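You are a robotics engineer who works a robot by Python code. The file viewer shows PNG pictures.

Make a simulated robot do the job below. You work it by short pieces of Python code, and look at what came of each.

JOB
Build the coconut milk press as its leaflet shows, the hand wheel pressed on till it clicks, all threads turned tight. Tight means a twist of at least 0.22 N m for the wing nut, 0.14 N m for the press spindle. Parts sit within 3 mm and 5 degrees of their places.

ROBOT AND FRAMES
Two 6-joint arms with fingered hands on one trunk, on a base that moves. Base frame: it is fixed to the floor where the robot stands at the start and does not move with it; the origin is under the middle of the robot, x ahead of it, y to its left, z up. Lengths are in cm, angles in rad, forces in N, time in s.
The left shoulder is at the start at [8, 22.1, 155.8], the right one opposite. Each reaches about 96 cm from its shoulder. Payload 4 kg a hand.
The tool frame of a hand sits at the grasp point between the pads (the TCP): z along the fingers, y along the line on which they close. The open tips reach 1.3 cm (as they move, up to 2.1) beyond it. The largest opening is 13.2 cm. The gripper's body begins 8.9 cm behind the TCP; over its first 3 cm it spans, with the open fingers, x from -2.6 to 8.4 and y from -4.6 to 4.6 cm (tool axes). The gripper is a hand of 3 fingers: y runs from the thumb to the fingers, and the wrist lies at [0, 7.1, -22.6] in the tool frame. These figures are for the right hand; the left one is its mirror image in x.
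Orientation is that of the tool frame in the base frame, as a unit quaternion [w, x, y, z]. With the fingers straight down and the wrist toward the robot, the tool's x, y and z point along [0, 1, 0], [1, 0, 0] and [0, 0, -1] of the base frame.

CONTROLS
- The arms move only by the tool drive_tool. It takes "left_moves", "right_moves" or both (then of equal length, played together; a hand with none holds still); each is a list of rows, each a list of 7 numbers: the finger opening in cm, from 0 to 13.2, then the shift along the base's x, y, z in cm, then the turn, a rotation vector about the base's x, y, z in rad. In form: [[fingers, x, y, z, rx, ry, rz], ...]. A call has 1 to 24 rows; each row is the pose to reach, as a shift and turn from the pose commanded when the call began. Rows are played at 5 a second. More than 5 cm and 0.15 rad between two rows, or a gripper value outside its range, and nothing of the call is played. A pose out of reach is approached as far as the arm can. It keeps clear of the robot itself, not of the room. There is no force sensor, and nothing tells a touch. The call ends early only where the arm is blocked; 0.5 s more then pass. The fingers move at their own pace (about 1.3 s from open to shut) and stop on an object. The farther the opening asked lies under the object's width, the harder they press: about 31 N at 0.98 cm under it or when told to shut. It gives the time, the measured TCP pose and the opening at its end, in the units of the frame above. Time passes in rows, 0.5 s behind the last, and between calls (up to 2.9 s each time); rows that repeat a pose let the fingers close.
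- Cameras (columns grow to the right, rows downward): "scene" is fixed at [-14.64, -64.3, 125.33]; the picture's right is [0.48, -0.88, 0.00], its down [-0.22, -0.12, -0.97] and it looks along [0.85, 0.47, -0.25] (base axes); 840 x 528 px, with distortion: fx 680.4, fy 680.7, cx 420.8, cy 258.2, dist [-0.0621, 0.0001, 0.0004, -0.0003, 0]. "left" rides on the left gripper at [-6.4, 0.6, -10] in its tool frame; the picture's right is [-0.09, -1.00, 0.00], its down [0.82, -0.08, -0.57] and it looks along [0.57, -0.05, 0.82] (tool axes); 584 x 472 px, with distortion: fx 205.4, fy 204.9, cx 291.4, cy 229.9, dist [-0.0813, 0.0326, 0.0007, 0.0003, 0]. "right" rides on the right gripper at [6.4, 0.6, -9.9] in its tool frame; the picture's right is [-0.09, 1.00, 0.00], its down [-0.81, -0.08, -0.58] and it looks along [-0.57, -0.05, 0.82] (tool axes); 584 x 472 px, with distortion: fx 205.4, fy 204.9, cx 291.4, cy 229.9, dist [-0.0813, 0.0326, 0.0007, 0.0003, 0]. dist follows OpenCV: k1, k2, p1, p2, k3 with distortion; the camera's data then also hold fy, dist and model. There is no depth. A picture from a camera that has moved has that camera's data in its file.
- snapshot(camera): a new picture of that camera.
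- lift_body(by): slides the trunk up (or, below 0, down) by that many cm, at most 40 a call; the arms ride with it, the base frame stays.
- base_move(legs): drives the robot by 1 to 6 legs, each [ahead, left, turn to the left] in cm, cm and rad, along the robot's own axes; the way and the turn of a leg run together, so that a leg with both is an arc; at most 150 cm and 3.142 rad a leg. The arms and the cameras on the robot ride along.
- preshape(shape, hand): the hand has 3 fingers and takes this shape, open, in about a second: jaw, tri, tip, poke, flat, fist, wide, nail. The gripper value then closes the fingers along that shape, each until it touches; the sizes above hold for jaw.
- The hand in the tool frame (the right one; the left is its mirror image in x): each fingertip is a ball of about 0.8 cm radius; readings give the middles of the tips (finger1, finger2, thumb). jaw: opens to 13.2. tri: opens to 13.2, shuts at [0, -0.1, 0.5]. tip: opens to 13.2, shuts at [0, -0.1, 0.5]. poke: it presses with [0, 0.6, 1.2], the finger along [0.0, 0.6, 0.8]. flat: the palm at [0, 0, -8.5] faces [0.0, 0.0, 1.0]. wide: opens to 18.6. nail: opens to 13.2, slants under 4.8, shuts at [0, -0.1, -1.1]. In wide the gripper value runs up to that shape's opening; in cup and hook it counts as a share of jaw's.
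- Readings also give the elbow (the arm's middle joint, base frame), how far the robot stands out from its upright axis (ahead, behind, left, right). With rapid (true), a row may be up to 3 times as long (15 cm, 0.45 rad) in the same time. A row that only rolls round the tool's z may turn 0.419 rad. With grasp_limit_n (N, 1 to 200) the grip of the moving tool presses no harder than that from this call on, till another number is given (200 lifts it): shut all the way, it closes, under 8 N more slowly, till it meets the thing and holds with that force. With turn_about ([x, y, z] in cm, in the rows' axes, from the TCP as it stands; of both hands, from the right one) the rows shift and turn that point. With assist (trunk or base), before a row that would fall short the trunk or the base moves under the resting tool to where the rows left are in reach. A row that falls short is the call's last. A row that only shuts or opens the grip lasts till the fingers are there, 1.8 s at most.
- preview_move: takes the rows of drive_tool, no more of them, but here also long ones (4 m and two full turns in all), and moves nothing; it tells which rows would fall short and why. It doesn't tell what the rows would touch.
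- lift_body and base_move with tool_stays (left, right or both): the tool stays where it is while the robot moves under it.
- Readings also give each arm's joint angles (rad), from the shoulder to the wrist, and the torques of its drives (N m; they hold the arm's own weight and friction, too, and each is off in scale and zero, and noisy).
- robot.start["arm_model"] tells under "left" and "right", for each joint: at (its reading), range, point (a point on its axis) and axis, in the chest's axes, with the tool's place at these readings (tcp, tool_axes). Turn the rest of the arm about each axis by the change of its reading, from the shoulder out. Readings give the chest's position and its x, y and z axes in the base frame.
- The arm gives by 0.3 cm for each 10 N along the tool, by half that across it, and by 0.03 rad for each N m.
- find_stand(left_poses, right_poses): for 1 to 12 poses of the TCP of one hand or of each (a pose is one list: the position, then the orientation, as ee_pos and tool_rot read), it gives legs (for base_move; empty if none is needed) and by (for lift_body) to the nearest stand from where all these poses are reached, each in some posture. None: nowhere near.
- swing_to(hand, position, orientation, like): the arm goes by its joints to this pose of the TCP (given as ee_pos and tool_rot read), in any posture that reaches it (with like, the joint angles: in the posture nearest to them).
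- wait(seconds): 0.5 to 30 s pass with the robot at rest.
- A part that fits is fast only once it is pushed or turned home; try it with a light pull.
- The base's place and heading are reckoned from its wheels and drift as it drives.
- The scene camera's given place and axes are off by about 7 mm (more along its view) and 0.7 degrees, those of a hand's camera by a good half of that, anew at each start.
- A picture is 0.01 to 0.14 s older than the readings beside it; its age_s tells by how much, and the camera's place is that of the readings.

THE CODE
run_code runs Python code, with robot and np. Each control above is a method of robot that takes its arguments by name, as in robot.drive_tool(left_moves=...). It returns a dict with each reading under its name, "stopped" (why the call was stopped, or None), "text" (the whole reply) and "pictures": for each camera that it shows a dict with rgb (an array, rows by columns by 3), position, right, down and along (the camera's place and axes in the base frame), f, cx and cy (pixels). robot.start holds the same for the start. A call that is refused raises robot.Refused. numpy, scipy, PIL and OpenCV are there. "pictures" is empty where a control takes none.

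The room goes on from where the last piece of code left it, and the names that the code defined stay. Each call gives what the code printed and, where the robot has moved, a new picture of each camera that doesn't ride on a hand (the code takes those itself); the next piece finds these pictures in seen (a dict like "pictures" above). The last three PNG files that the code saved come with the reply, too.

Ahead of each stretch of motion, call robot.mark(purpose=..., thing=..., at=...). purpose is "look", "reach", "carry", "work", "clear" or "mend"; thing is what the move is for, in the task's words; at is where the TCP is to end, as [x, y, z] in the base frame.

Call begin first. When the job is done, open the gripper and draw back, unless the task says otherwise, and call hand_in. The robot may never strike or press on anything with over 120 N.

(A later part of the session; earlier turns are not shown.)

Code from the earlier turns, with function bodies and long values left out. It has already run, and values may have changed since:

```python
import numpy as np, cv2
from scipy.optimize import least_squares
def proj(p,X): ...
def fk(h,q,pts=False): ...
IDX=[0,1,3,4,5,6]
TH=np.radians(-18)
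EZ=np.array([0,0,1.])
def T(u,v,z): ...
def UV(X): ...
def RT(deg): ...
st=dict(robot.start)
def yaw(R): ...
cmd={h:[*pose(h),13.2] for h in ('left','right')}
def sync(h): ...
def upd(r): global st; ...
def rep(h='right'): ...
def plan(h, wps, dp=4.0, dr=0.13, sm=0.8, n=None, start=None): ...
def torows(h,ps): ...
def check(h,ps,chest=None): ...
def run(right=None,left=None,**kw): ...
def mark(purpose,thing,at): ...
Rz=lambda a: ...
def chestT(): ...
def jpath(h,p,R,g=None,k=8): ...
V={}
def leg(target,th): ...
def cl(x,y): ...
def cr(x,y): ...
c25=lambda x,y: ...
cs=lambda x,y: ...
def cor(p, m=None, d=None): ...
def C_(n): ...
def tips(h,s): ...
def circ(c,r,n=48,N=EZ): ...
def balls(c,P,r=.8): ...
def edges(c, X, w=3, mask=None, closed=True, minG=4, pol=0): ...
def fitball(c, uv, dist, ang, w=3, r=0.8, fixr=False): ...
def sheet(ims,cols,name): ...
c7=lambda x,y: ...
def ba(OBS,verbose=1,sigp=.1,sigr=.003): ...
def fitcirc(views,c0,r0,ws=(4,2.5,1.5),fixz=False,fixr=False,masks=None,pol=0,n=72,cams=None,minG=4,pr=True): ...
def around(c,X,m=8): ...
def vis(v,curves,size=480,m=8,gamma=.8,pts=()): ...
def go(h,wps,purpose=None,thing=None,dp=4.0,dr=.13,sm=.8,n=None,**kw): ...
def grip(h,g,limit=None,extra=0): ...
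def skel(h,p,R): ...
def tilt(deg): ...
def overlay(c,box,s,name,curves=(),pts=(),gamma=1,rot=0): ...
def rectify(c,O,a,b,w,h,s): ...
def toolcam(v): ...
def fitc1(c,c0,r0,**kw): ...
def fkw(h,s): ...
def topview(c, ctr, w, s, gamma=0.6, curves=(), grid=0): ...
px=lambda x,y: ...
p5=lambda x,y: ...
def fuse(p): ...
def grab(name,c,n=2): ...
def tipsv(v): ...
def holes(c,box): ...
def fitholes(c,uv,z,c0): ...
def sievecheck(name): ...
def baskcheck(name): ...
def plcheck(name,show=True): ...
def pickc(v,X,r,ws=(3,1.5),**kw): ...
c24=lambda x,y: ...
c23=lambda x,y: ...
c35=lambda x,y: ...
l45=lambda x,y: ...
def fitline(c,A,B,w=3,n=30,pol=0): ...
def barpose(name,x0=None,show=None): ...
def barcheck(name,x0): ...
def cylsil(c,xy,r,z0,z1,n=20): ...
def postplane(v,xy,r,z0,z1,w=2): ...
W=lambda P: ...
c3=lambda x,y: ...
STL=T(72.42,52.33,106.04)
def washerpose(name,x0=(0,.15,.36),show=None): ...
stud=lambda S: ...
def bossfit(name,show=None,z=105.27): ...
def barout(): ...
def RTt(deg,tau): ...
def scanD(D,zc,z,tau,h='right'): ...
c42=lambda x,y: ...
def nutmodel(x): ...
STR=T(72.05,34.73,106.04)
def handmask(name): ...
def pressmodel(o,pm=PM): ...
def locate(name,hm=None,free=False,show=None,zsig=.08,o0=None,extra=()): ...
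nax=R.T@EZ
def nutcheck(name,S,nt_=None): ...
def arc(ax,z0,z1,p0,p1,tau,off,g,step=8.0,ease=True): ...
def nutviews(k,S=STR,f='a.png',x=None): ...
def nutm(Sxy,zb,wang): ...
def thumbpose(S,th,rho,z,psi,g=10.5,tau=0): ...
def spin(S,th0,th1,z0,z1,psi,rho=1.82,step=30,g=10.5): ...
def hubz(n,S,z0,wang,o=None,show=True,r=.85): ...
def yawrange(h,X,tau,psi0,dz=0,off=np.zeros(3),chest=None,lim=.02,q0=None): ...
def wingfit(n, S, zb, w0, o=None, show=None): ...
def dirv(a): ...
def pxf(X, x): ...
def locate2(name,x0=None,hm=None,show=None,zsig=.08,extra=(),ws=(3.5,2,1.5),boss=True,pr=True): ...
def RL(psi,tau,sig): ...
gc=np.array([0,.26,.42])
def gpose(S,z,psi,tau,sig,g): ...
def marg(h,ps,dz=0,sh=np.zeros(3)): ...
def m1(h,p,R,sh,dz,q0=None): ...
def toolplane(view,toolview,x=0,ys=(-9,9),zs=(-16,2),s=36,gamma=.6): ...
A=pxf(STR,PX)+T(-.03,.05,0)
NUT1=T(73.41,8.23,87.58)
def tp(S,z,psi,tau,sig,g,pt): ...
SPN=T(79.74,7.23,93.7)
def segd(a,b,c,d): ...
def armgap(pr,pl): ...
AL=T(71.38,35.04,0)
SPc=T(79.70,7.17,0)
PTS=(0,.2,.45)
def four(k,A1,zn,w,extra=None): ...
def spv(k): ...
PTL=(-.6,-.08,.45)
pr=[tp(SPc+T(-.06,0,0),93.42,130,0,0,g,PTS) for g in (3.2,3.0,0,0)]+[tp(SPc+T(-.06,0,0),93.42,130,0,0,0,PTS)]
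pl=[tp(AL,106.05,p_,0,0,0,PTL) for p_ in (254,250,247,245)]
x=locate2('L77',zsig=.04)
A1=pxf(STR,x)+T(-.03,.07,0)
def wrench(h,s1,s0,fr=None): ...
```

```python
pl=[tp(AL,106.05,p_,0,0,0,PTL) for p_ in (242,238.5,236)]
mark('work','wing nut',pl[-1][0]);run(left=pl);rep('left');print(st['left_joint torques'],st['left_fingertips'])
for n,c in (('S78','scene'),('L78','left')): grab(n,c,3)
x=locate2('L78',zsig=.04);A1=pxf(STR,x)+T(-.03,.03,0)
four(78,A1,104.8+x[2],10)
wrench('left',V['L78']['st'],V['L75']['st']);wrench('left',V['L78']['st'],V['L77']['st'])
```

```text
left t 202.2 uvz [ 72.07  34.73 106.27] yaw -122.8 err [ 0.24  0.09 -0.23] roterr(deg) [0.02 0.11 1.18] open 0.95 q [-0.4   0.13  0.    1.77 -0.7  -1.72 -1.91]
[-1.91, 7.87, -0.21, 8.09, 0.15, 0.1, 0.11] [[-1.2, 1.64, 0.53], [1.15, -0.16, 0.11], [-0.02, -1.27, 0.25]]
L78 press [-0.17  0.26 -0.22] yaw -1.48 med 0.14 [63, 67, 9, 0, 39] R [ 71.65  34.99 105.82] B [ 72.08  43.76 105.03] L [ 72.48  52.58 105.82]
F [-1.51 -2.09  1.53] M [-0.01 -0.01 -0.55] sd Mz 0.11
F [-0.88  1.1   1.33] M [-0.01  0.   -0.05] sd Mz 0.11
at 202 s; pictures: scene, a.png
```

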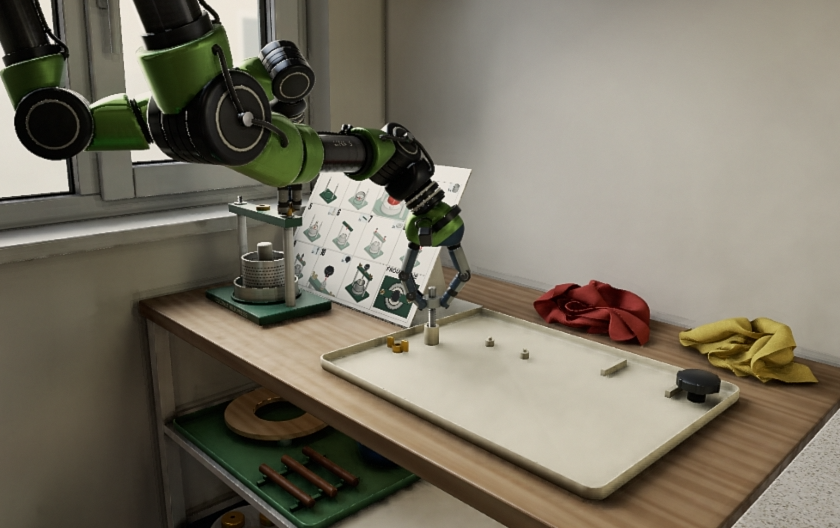

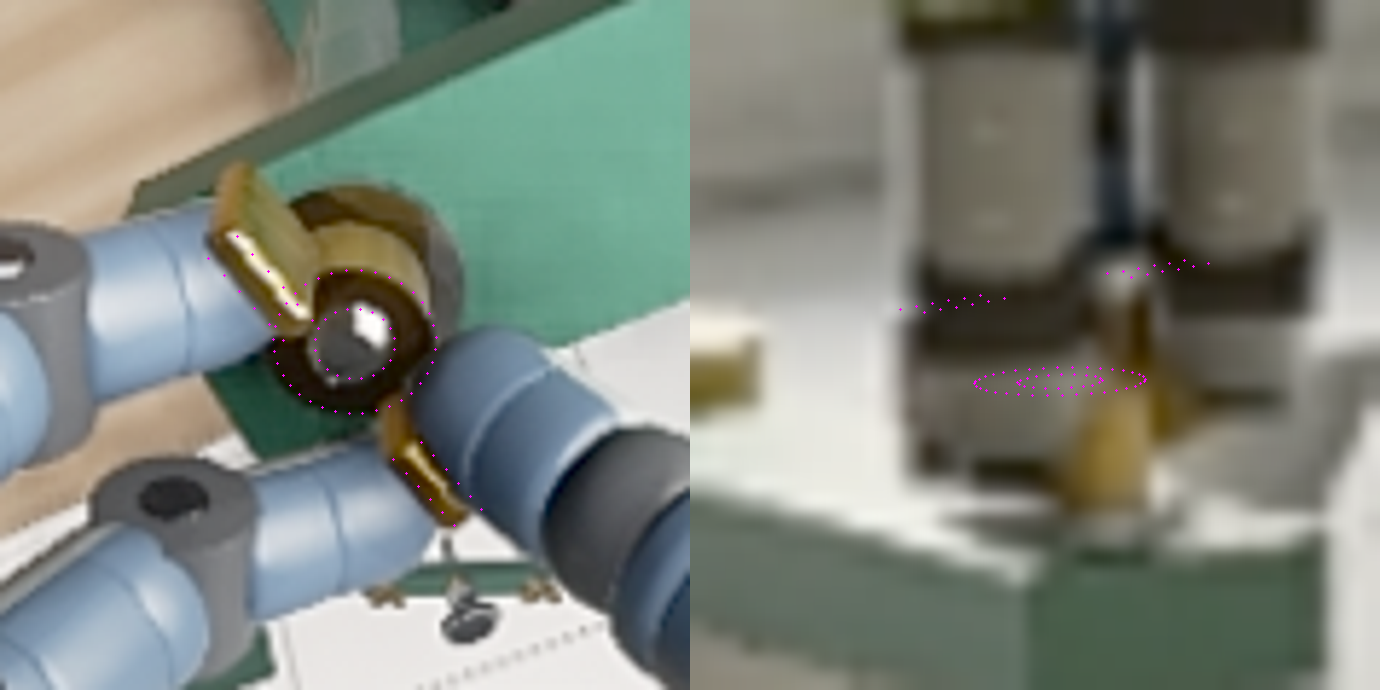

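```python
pr=[tp(SPc+T(-.03,-.08,0),93.42+d,130,0,0,0,PTS) for d in (.5,1.5,2.9,4.2)]
pl=[tp(AL,106.05,237,0,0,3.6,PTL)]*3+[tp(AL,106.4,237,0,0,3.6,PTL)]
mark('clear','wing nut',pl[-1][0]);run(left=pl,right=pr);rep('left');rep();print(st['left_joint torques'],st['left_fingertips'],st['right_fingertips'])
for n,c in (('S79','scene'),('L79','left'),('R79','right')): grab(n,c,3)
wrench('left',V['L78']['st'],V['L79']['st'])
x=locate2('L79',zsig=.04);A1=pxf(STR,x)+T(-.03,.03,0)
p,R=V['R79']['tool'];ims=[]
for v in 'RS':
    c=C_(v+'79');b=around(c,[circ(p-[0,0,9],3,8),circ(p+[0,0,2.5],3,8)],2);ims.append(overlay(c,b,690/max(b[2]-b[0],b[3]-b[1]),None,gamma=.7))
four(79,A1,104.8+x[2],7,ims)
```

```text
left t 203.7 uvz [ 71.96  34.75 106.75] yaw -122.9 err [ 0.12  0.1  -0.1 ] roterr(deg) [0.01 0.11 0.07] open 3.69 q [-0.4   0.14  0.    1.78 -0.7  -1.73 -1.92]
right t 203.7 uvz [79.88  6.83 98.03] yaw 129.9 err [ 0.08 -0.11 -0.04] roterr(deg) [ 0.16 -0.04 -0.1 ] open 2.02 q [-0.24  0.26  0.    1.36 -0.64 -1.32 -1.97]
[-0.04, 7.93, -0.22, 6.75, -0.46, 0.02, 0.48] [[-1.15, 2.6, 0.44], [1.24, 2.49, 0.55], [0.0, -2.69, 0.52]] [[1.18, 1.73, 0.54], [-1.18, 1.92, 0.54], [0.01, -1.91, 0.39]]
F [-1.97 -2.52  2.72] M [-0.   -0.01 -0.46] sd Mz 0.11
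L79 press [-0.24  0.23 -0.17] yaw -1.45 med 0.19 [71, 68, 12, 0, 40] R [ 71.58  34.96 105.87] B [ 72.    43.73 105.08] L [ 72.4   52.55 105.87]
at 204 s; pictures: scene, a.png
```

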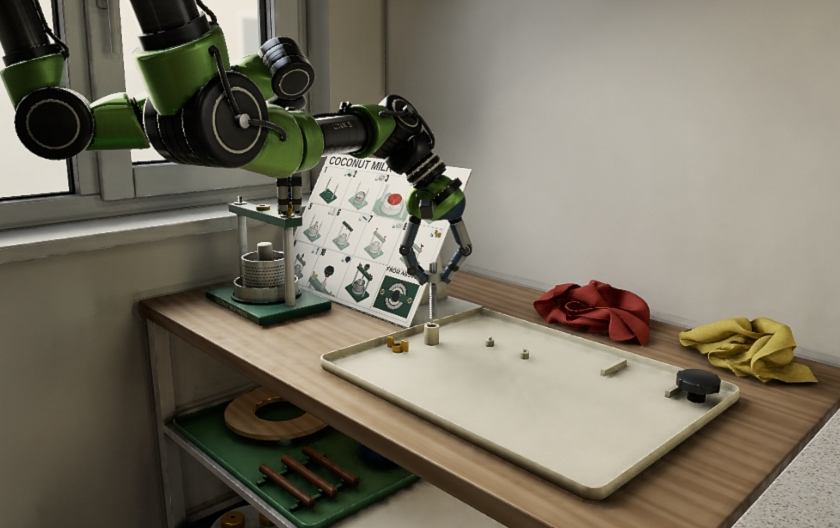

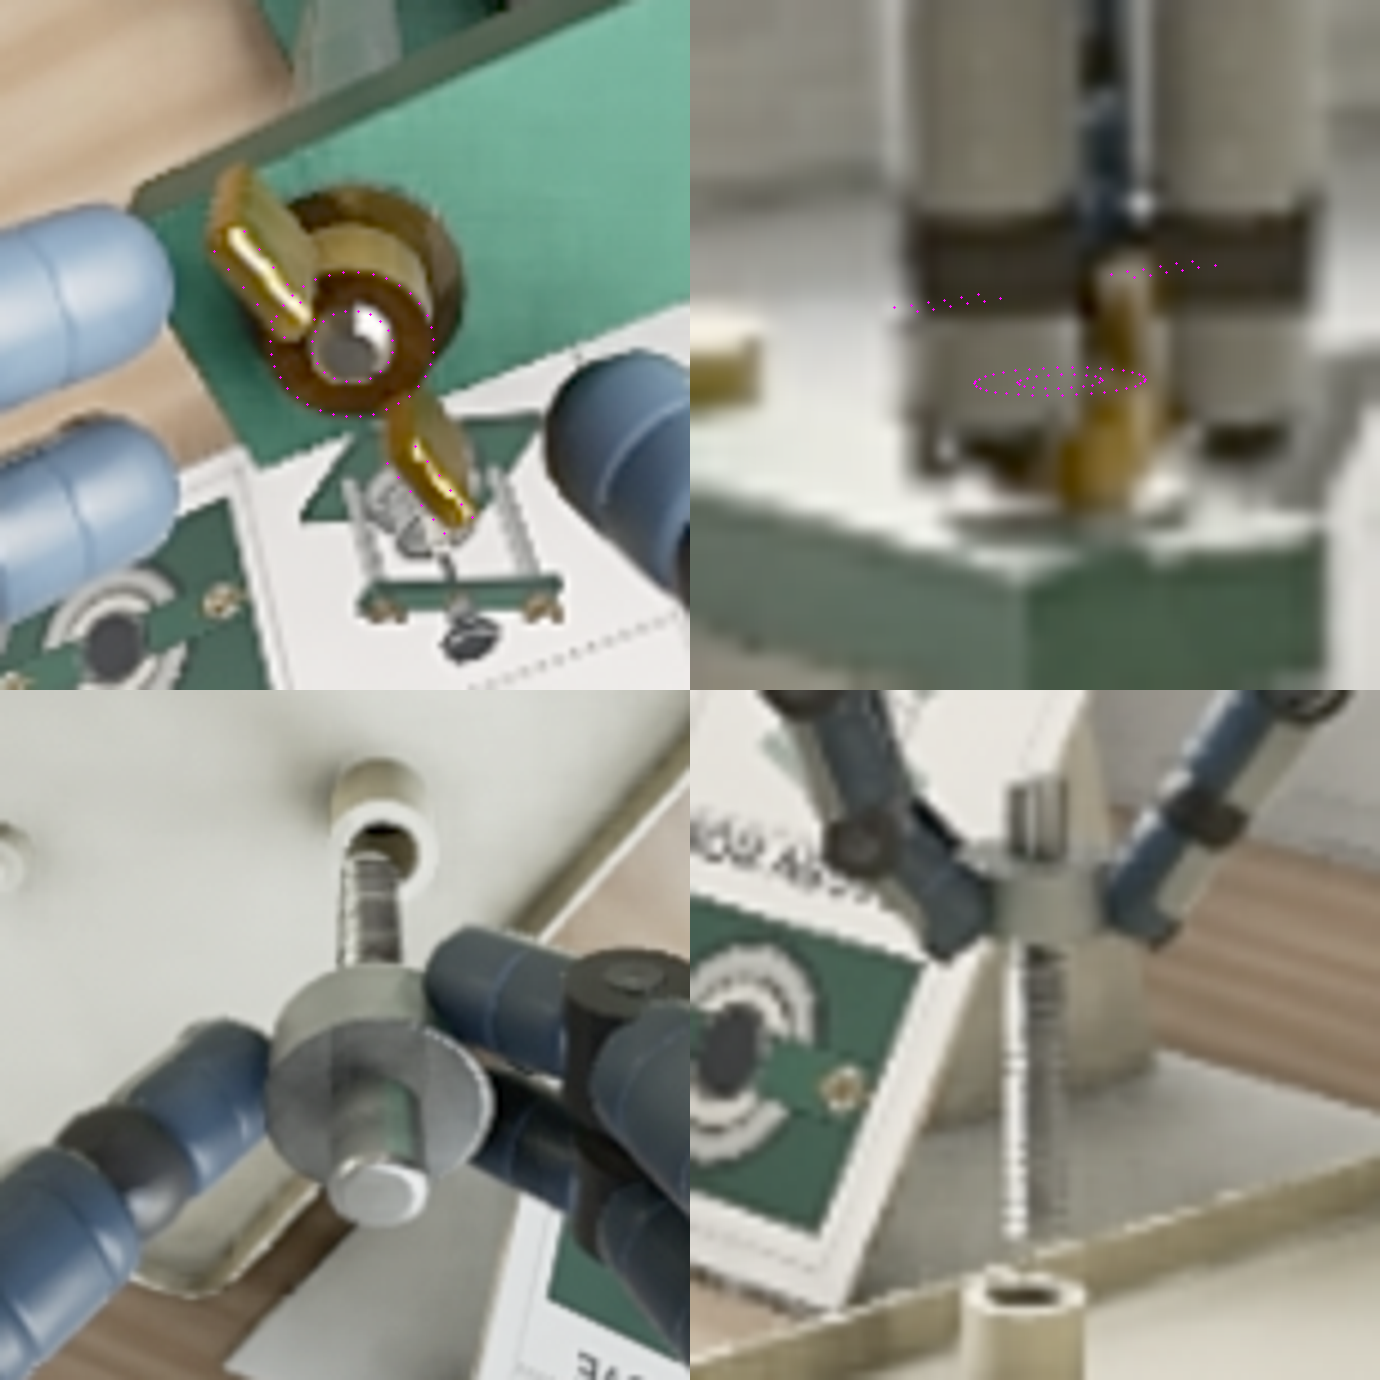

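```python
def nutfit(c,x0,ws=(2,1.3),fixz=True):
    x=np.array(x0,float)
    for w in ws:
        M=nutmodel(x);dat=[]
        for k,X in enumerate(M):
            if k==0:
                d=X-x[:3];a=np.array([np.cos(x[3]),np.sin(x[3]),0]);tc=c['position']-x[:3];tc[2]=0;tc/=np.linalg.norm(tc)
                mk=(abs(d@a)/.83<.88)&(d@tc/.83<.35)
            else: mk=None
            dat.append(edges(c,X,w if k<2 else min(w,1.2),mk,closed=k<2,minG=3))
        res=lambda y:np.concatenate([np.sum((proj(c,X[I])-E)*N,1) for X,(E,N,I) in zip(nutmodel(y),dat) if len(I)]+[[(y[2]-x0[2])/.01]])
        s=least_squares(res,x,loss='cauchy',f_scale=.3);x=s.x
    print(UV(x[:3]),'wing %.1f'%np.degrees(x[3]-TH),'med %.2f'%np.median(abs(s.fun)));return x
ims=[]
for n in ('R74','R75','R79'):
    x=nutfit(C_(n),np.r_[NUT1,np.radians(99.3)+TH]);ims.append(vis(n,nutmodel(x),460,6))
sheet(ims,3,'a.png')
pL,RL0,_=cmd['left'];pR,RR0,_=cmd['right']
PARK=(T(74,-16,106),RT(140),0)
pr=plan('right',[(pR+T(0,-.5,2.2),RR0,0),PARK],dp=3.4,sm=.9)
HN=tp(NUT1,96.9,189.3,3,0,3.0,gc)
pl=plan('left',[(pL+[0,0,2.8],RL0,3.6,2.2),(T(71,26,108),RL(222,1,0),3.4),(T(72,12,100.5),RL(196,3,0),3.0),HN],dp=3.8,dr=.13,sm=.8)
n=len(pl);pr=pr+[pr[-1]]*(n-len(pr));print(n,check('right',pr)[0],check('left',pl)[0])
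for a,b in zip(pr,pl): print(UV(a[0]),UV(b[0]),'%.1f'%armgap(a,b)[0])
print(marg('left',pl+[(HN[0]+[0,0,4.5-d],HN[1],0) for d in (4.5,7,9.5)][:0]+[(HN[0]-[0,0,d],HN[1],0) for d in (4.5,7,9.2)],-4.5)[-3:])
sk=skel('right',*PARK[:2]);print({k:UV(v) for k,v in sk.items() if k in('elbow','fore','wrist')})
```

```text
[73.54  8.35 87.58] wing 103.7 med 0.08
[73.59  8.34 87.58] wing 93.0 med 0.13
[73.59  8.28 87.58] wing 92.1 med 0.08
11 [0.68 0.67 0.68 0.69 0.66 0.56 0.46 0.36 0.28 0.25 0.25] [0.26 0.24 0.25 0.29 0.35 0.43 0.51 0.61 0.71 0.81 0.87]
[79.71  6.42 98.97] [ 71.83  34.59 107.68] 20.1
[ 79.37   4.89 100.2 ] [ 71.76  33.8  108.72] 20.7
[ 78.73   2.31 101.28] [ 71.52  31.31 108.93] 20.8
[ 77.96  -0.69 102.09] [ 71.24  27.78 108.21] 20.2
[ 77.17  -3.72 102.86] [ 71.18  24.44 107.03] 19.8
[ 76.39  -6.75 103.64] [ 71.35  21.07 105.36] 19.3
[ 75.61  -9.78 104.41] [ 71.58  17.91 103.66] 19.2
[ 74.85 -12.7  105.16] [ 71.86  14.61 101.85] 19.2
[ 74.29 -14.88 105.71] [72.45 11.53 99.89] 19.1
[ 74. -16. 106.] [73.21  9.36 98.23] 19.0
[ 74. -16. 106.] [73.69  8.28 97.31] 18.6
[0.87 0.85 0.73]
{'elbow': array([ 36.56,  -1.08, 121.4 ]), 'fore': array([ 47.58,  -4.65, 121.24]), 'wrist': array([ 68.58, -11.46, 128.57])}
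at 204 s; pictures: a.png
```

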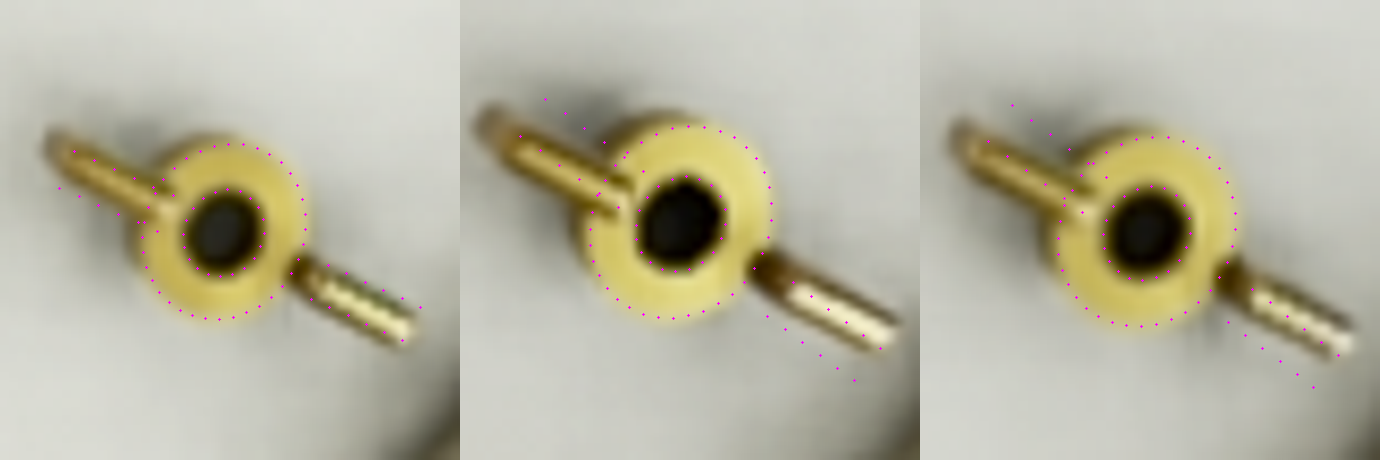

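```python
mark('reach','wing nut',HN[0]);run(right=pr,left=pl);
r=upd(robot.lift_body(by=-4.5))
for h in cmd: cmd[h][0]=cmd[h][0]+[0,0,-4.5]
rep();rep('left');print(st['chest position'],st['right_fingertips'])
for n,c in (('S80','scene'),('L80','left'),('R80','right')): grab(n,c,3)
x=nutfit(C_('L80'),np.r_[T(73.55,8.3,87.58),np.radians(99.3)+TH]);x[3]=np.radians(99.3)+TH
sheet([vis('L80',nutmodel(x),690,10),overlay(C_('L80'),(170,110,410,350),2.87,None,gamma=.8)],2,'a.png')
```

```text
right t 208.2 uvz [ 74.   -16.1  101.41] yaw 139.8 err [-0.   -0.1  -0.09] roterr(deg) [ 0.32 -0.06 -0.2 ] open 2.08 q [ 0.31  0.11  0.    1.78 -0.26 -1.24 -2.75]
left t 208.2 uvz [73.88  8.11 92.76] yaw -170.4 err [ 0.19 -0.17 -0.05] roterr(deg) [ 0.12 -0.05  0.26] open 3.03 q [-0.77  0.48  0.    1.01 -0.57 -1.14 -2.05]
[27.4, 15.5, 153.98] [[1.14, 1.65, 0.43], [-1.18, 1.92, 0.54], [0.01, -1.91, 0.39]]
[73.46  8.45 87.58] wing 100.5 med 0.09
at 208 s; pictures: scene, a.png
```

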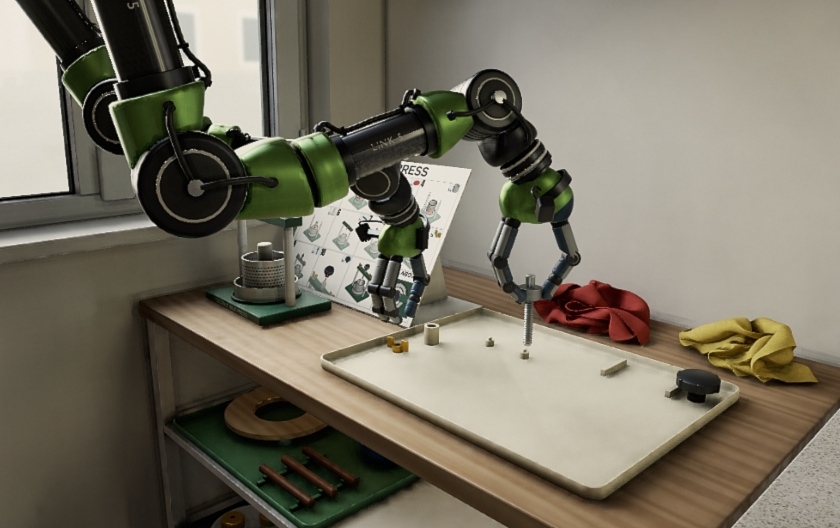

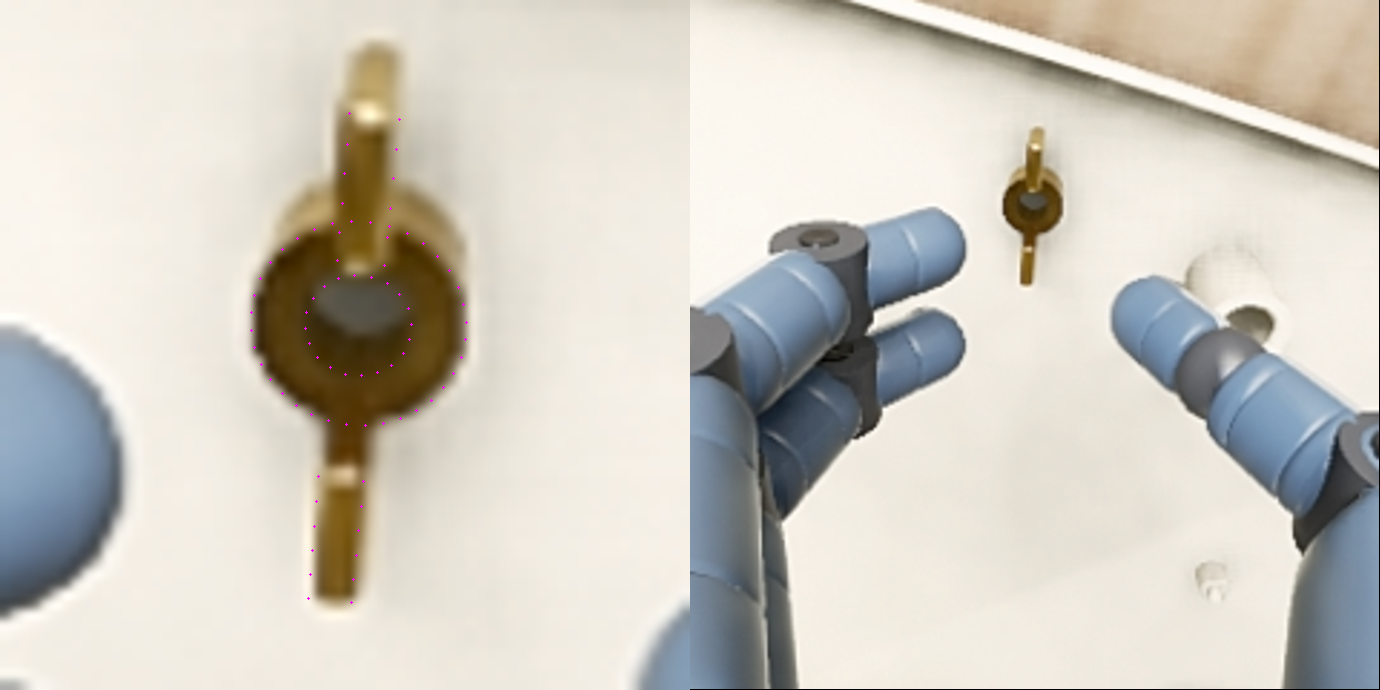

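```python
NC=T(73.33,8.56,0)
pl=[tp(NC,z,189.6,3,0,g,gc) for z,g in ((91.2,2.8),(89.4,2.6),(88.1,2.4),(87.55,2.4))]
print(check('left',pl)[0])
mark('reach','wing nut',pl[-1][0]);run(left=pl);rep('left');print(st['left_fingertips'],st['left_joint torques'])
for n,c in (('S81','scene'),('L81','left')): grab(n,c,3)
print([UV(t) for t in tipsv('L81')])
x=nutfit(C_('L81'),np.r_[T(73.46,8.45,87.58),np.radians(99.5)+TH]);x[3]=np.radians(99.5)+TH
p,R=V['L81']['tool'];print('hub top in tool',R.T@(x[:3]-p))
sheet([vis('L81',nutmodel(x),690,16),vis('S81',nutmodel(x),690,16)],2,'a.png')
```

```text
[0.91 0.84 0.77 0.74]
left t 209.4 uvz [73.82  8.53 87.97] yaw -170.4 err [ 0.21 -0.08  0.01] roterr(deg) [ 0.12 -0.05 -0.04] open 2.28 q [-0.77  0.52  0.    0.79 -0.62 -0.99 -1.94]
[[-1.22, 1.95, 0.43], [1.23, 1.95, 0.48], [0.03, -2.01, 0.35]] [-1.09, 11.31, -0.21, 6.49, -0.4, 0.01, 0.57]
[array([71.63,  9.46, 87.63]), array([72.04,  7.04, 87.57]), array([75.74,  8.88, 87.5 ])]
[73.52  8.5  87.58] wing 101.3 med 0.10
hub top in tool [0.04 0.25 0.39]
at 209 s; pictures: scene, a.png
```

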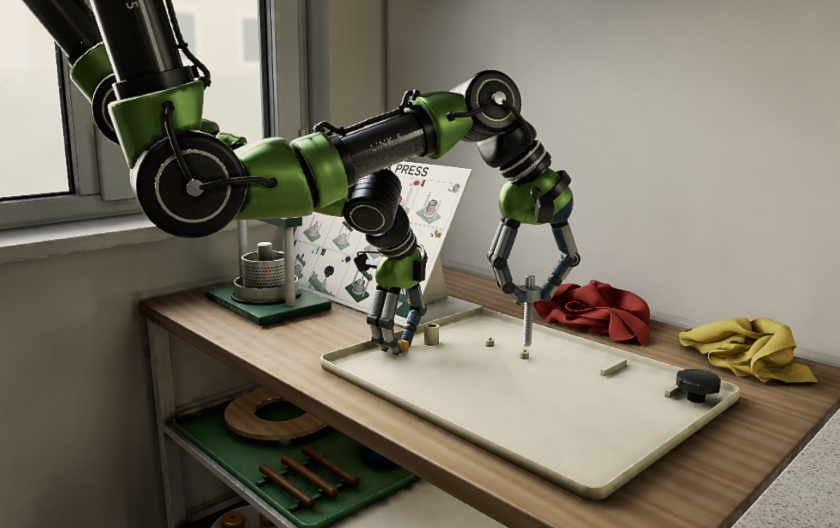

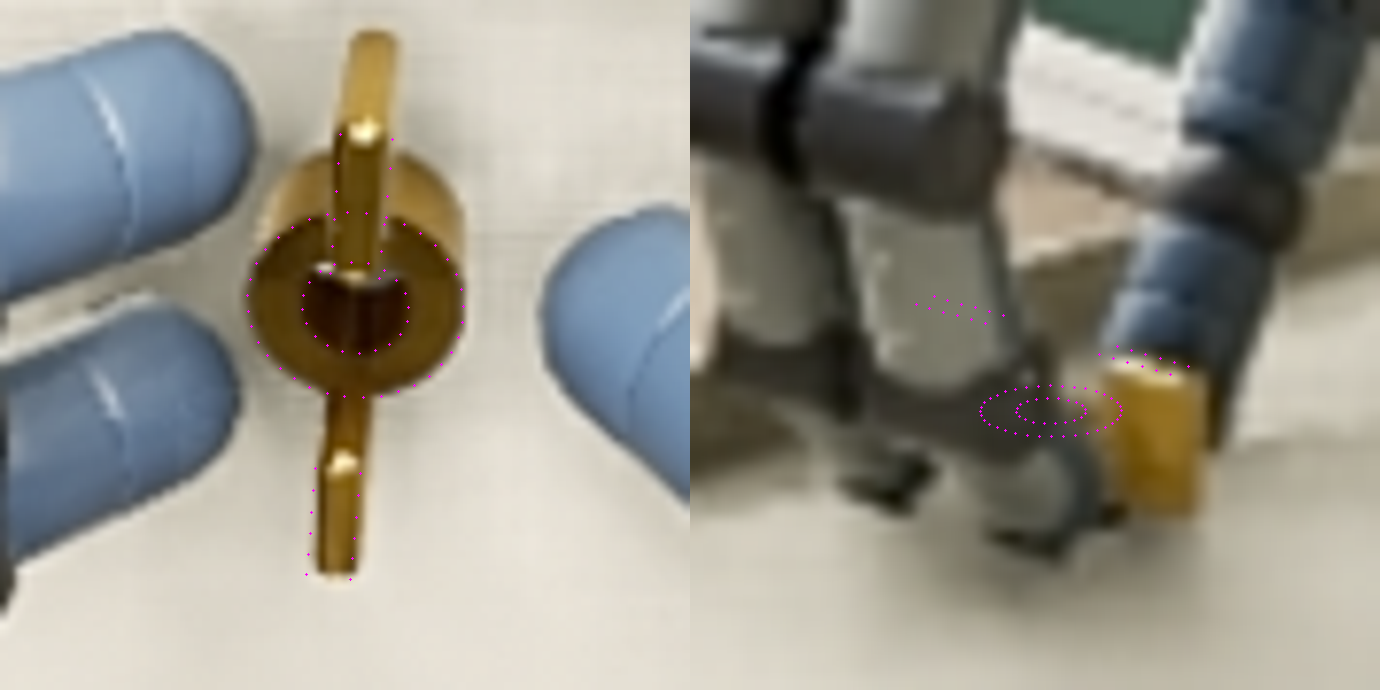

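```python
pl=[tp(NC,87.42,189.6,3,0,g,gc) for g in (2.0,0,0,0)]
mark('reach','wing nut',pl[-1][0]);run(left=pl,grasp_limit_n=7);rep('left');print(st['left_fingertips'],st['left_joint torques'])
for n,c in (('S82','scene'),('L82','left')): grab(n,c,3)
x=nutfit(C_('L82'),np.r_[T(73.52,8.5,87.58),np.radians(99.5)+TH]);x[3]=np.radians(99.5)+TH
p,R=V['L82']['tool'];print('hub top in tool',R.T@(x[:3]-p))
sheet([vis('L82',nutmodel(x),690,16),vis('S82',nutmodel(x),690,16)],2,'a.png')
```

```text
left t 210.7 uvz [73.85  8.41 87.82] yaw -170.4 err [ 0.24 -0.2  -0.01] roterr(deg) [ 0.12 -0.05 -0.04] open 1.55 q [-0.77  0.53  0.    0.77 -0.63 -0.98 -1.93]
[[-1.15, 1.32, 0.44], [1.17, 1.28, 0.35], [0.04, -1.31, 0.25]] [-0.46, 12.02, -0.12, 6.47, -0.35, -0.09, 0.51]
[73.58  8.36 87.58] wing 100.5 med 0.35
hub top in tool [0.04 0.25 0.2 ]
at 211 s; pictures: scene, a.png
```

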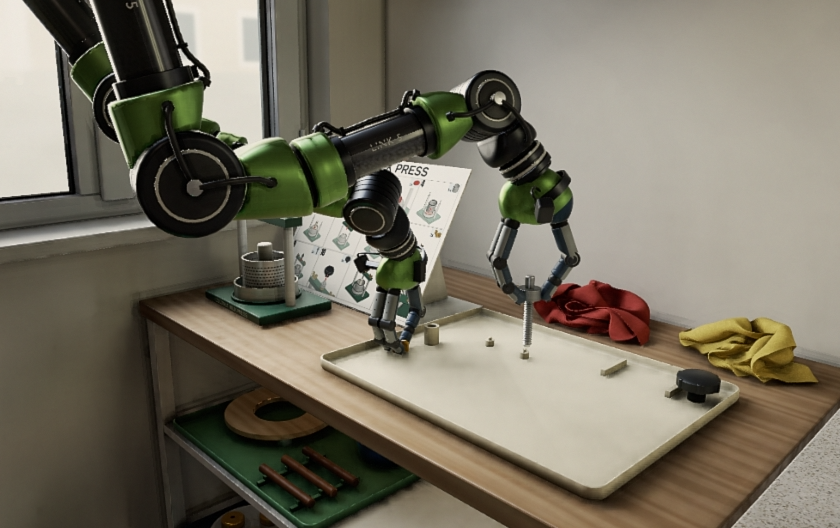

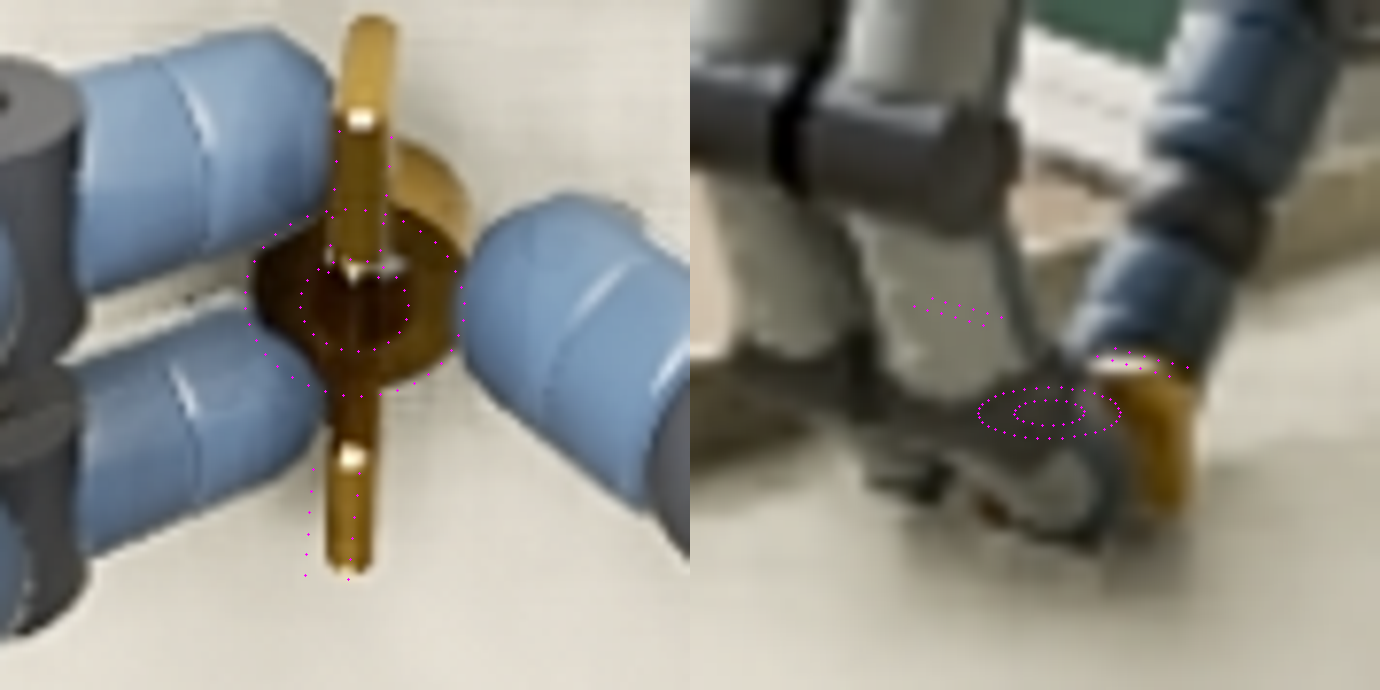

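```python
pl=[tp(NC,87.47,189.6,3,0,0,gc)]*2
run(left=pl);rep('left');print(st['left_fingertips'],st['left_joint torques'])
for n,c in (('S83','scene'),('L83','left')): grab(n,c,3)
x=nutfit(C_('L83'),np.r_[T(73.56,8.45,87.58),np.radians(99.5)+TH]);x[3]=np.radians(99.5)+TH
p,R=V['L83']['tool'];print('hub top in tool',R.T@(x[:3]-p))
sheet([vis('L83',nutmodel(x),690,16),vis('S83',nutmodel(x),690,16)],2,'a.png')
```

```text
left t 211.2 uvz [73.85  8.41 87.83] yaw -170.4 err [ 0.25 -0.19 -0.05] roterr(deg) [ 0.12 -0.05 -0.04] open 1.45 q [-0.77  0.53  0.    0.77 -0.63 -0.98 -1.93]
[[-1.15, 1.32, 0.44], [1.17, 1.28, 0.35], [0.04, -1.31, 0.25]] [-0.65, 11.57, -0.16, 6.58, -0.31, -0.06, 0.54]
[73.61  8.43 87.58] wing 102.6 med 0.21
hub top in tool [-0.02  0.23  0.21]
at 211 s; pictures: scene, a.png
```

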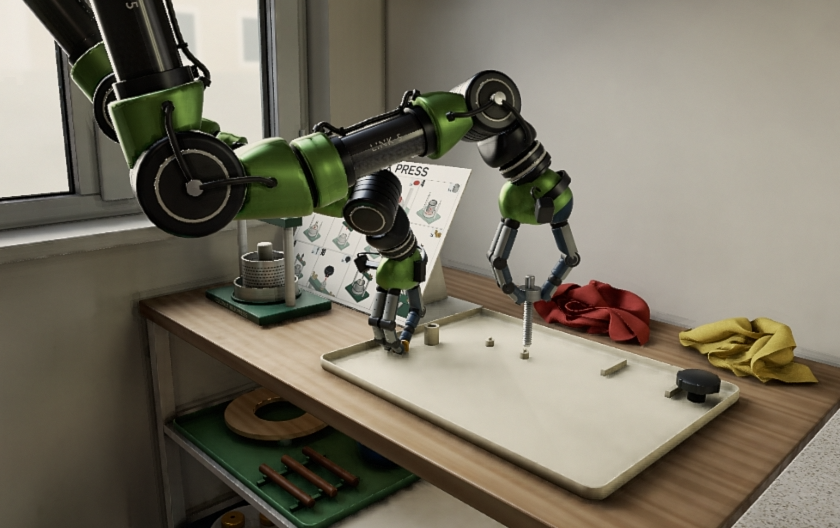

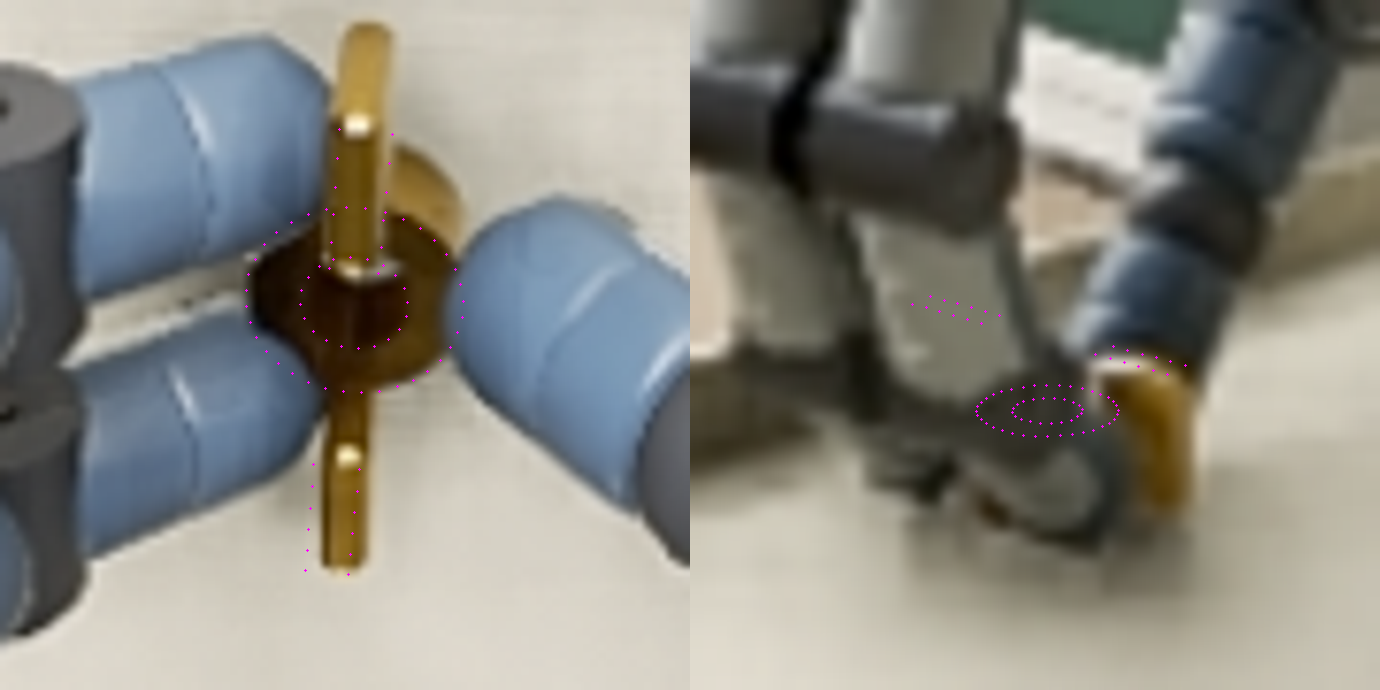

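```python
mark('carry','wing nut',cmd['left'][0]+[0,0,4.5])
r=upd(robot.lift_body(by=4.5))
for h in cmd: cmd[h][0]=cmd[h][0]+[0,0,4.5]
rep();rep('left');print(st['chest position'],st['left_fingertips'],st['right_fingertips'])
for n,c in (('S84','scene'),('L84','left'),('R84','right')): grab(n,c,3)
ims=[overlay(C_(n),(255,180,335,285),6.5,None,gamma=.6) for n in ('L83','L84')]
p,R=V['L84']['tool'];ims.append(vis('S84',[circ(p,2.5,8),circ(p-[0,0,2],2.5,8)],520,4))
sheet(ims,3,'a.png')
```

```text
right t 212.4 uvz [ 73.98 -15.99 105.84] yaw 139.8 err [-0.02  0.01 -0.16] roterr(deg) [ 0.32 -0.06 -0.2 ] open 2.08 q [ 0.31  0.11  0.    1.79 -0.26 -1.24 -2.75]
left t 212.4 uvz [73.92  8.56 92.21] yaw -170.4 err [ 0.31 -0.04 -0.17] roterr(deg) [ 0.12 -0.05 -0.04] open 1.47 q [-0.77  0.52  0.    0.79 -0.62 -0.99 -1.94]
[27.45, 15.58, 158.24] [[-1.15, 1.32, 0.44], [1.17, 1.28, 0.35], [0.04, -1.31, 0.25]] [[1.14, 1.65, 0.43], [-1.18, 1.92, 0.54], [0.01, -1.91, 0.39]]
at 212 s; pictures: scene, a.png
```

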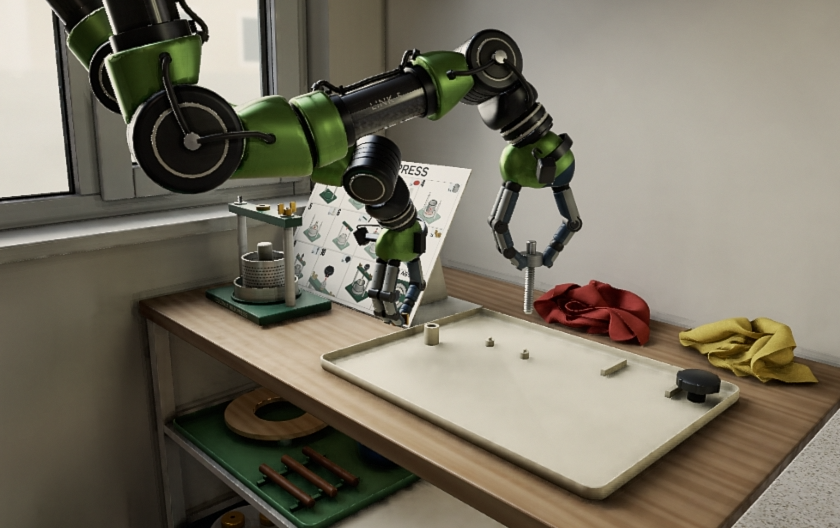

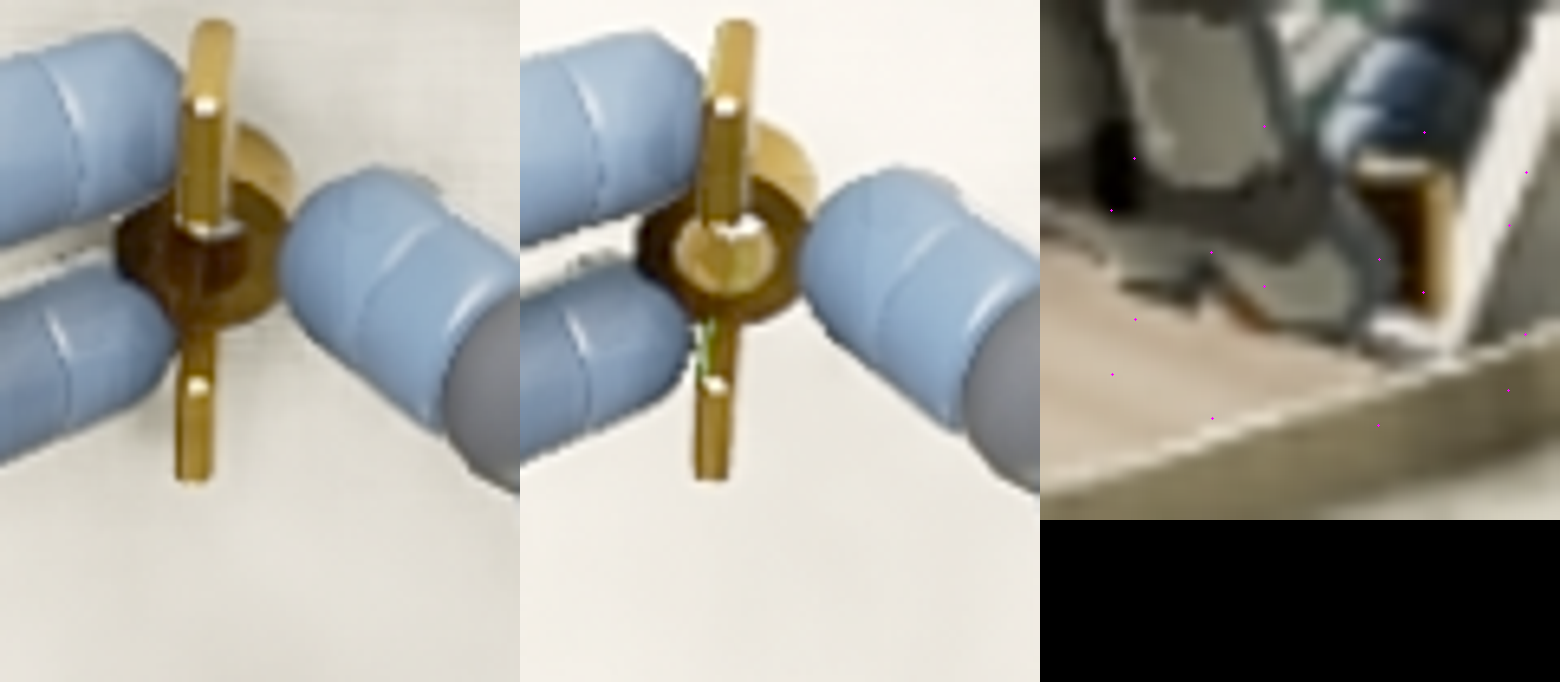

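```python
ct=toolcam('L84')
for z in (.15,.25,.35,.45):
    x=fitc1(ct,np.array([0,.22,z]),.42,ws=(1.5,1.2),fixz=True);print(z,x)
R83=V['L83']['tool'][1];naxL=R83.T@EZ;print(naxL,nax)
for n in ('L80','L81'):
    c=C_(n);x=fitc1(c,T(73.5,8.47,87.58),.84,ws=(1.5,1.2),fixz=True);print(n,UV(x[:3]),x[3:])
```

```text
0.15 [-0.1   0.21  0.15  0.44]
0.25 [-0.04  0.21  0.25  0.44]
0.35 [0.02 0.21 0.35 0.45]
0.45 [0.08 0.21 0.45 0.45]
[-0.    0.05 -1.  ] [-0.    0.05 -1.  ]
L80 [73.46  8.45 87.58] [0.83]
L81 [73.52  8.52 87.58] [0.84]
at 212 s; pictures: none, as the robot has not moved
```

```python
ntL=np.array([0,.21,.32]);nbL=ntL-1.03*naxL
SL=T(72.33,52.53,106.04)
p0,R0,_=cmd['left']
H=tp(SL+1.3*dirv(232),108.0,232,3,0,0,nbL)
pl=plan('left',[(p0+T(-.5,2,4),R0,0),(T(69,22,106.5),RL(198,3,0),0),(T(68,34,111),RL(210,3,0),0),(T(69.8,46,110.8),RL(226,3,0),0),H],dp=4.2,dr=.13,sm=.9)
print(len(pl),check('left',pl)[0])
for p,R,g in pl: print(UV(p),'%.1f'%armgap(cmd['right'],(p,R))[0])
mark('carry','wing nut',H[0]);run(left=pl);rep('left');print(st['left_fingertips'],st['left_joint torques'])
for n,c in (('S85','scene'),('L85','left')): grab(n,c,3)
x=locate2('L85',zsig=.04);S1=pxf(STL,x)
ims=[overlay(C_('L85'),(245,160,345,260),6.9,None,stud(S1),gamma=.7),overlay(C_('L85'),(245,160,345,260),6.9,None,gamma=.7)]
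p,R=V['L85']['tool'];ims.append(vis('S85',[circ(p,2.5,8),circ(p-[0,0,5],2.5,8)]+stud(S1),690,4))
sheet(ims,2,'a.png')
```

```text
15 [0.86 0.88 0.78 0.68 0.59 0.52 0.47 0.42 0.39 0.38 0.38 0.39 0.41 0.43 0.45]
[73.42  9.31 93.65] 20.7
[72.98 10.77 95.8 ] 20.9
[72.16 13.19 98.54] 22.0
[ 71.16  16.   101.16] 23.9
[ 70.15  18.9  103.68] 26.2
[ 69.35  21.84 105.82] 28.9
[ 68.78  25.27 107.63] 32.1
[ 68.43  28.94 109.08] 35.5
[ 68.29  32.7  110.22] 39.0
[ 68.46  36.34 110.78] 41.6
[ 68.95  40.26 110.88] 43.5
[ 69.63  44.16 110.69] 45.1
[ 70.49  47.8  110.21] 46.2
[ 71.22  50.32 109.68] 46.7
[ 71.67  51.69 109.34] 47.0
left t 216.4 uvz [ 71.96  51.62 109.57] yaw -128.0 err [ 0.29 -0.06  0.23] roterr(deg) [ 0.01 -0.03  0.05] open 1.46 q [ 0.04  0.07  0.    1.94 -0.48 -1.56 -2.38]
[[-1.2, 1.25, 0.4], [1.17, 1.28, 0.35], [0.04, -1.31, 0.25]] [-1.25, 6.6, -0.24, 6.88, -0.46, 0.19, 0.56]
L85 press [-0.6   0.31  0.7 ] yaw -1.80 med 0.50 [46, 62, 4, 14, 18] R [ 71.18  35.05 106.74] B [ 71.65  43.81 105.95] L [ 72.1   52.63 106.74]
at 216 s; pictures: scene, a.png
```

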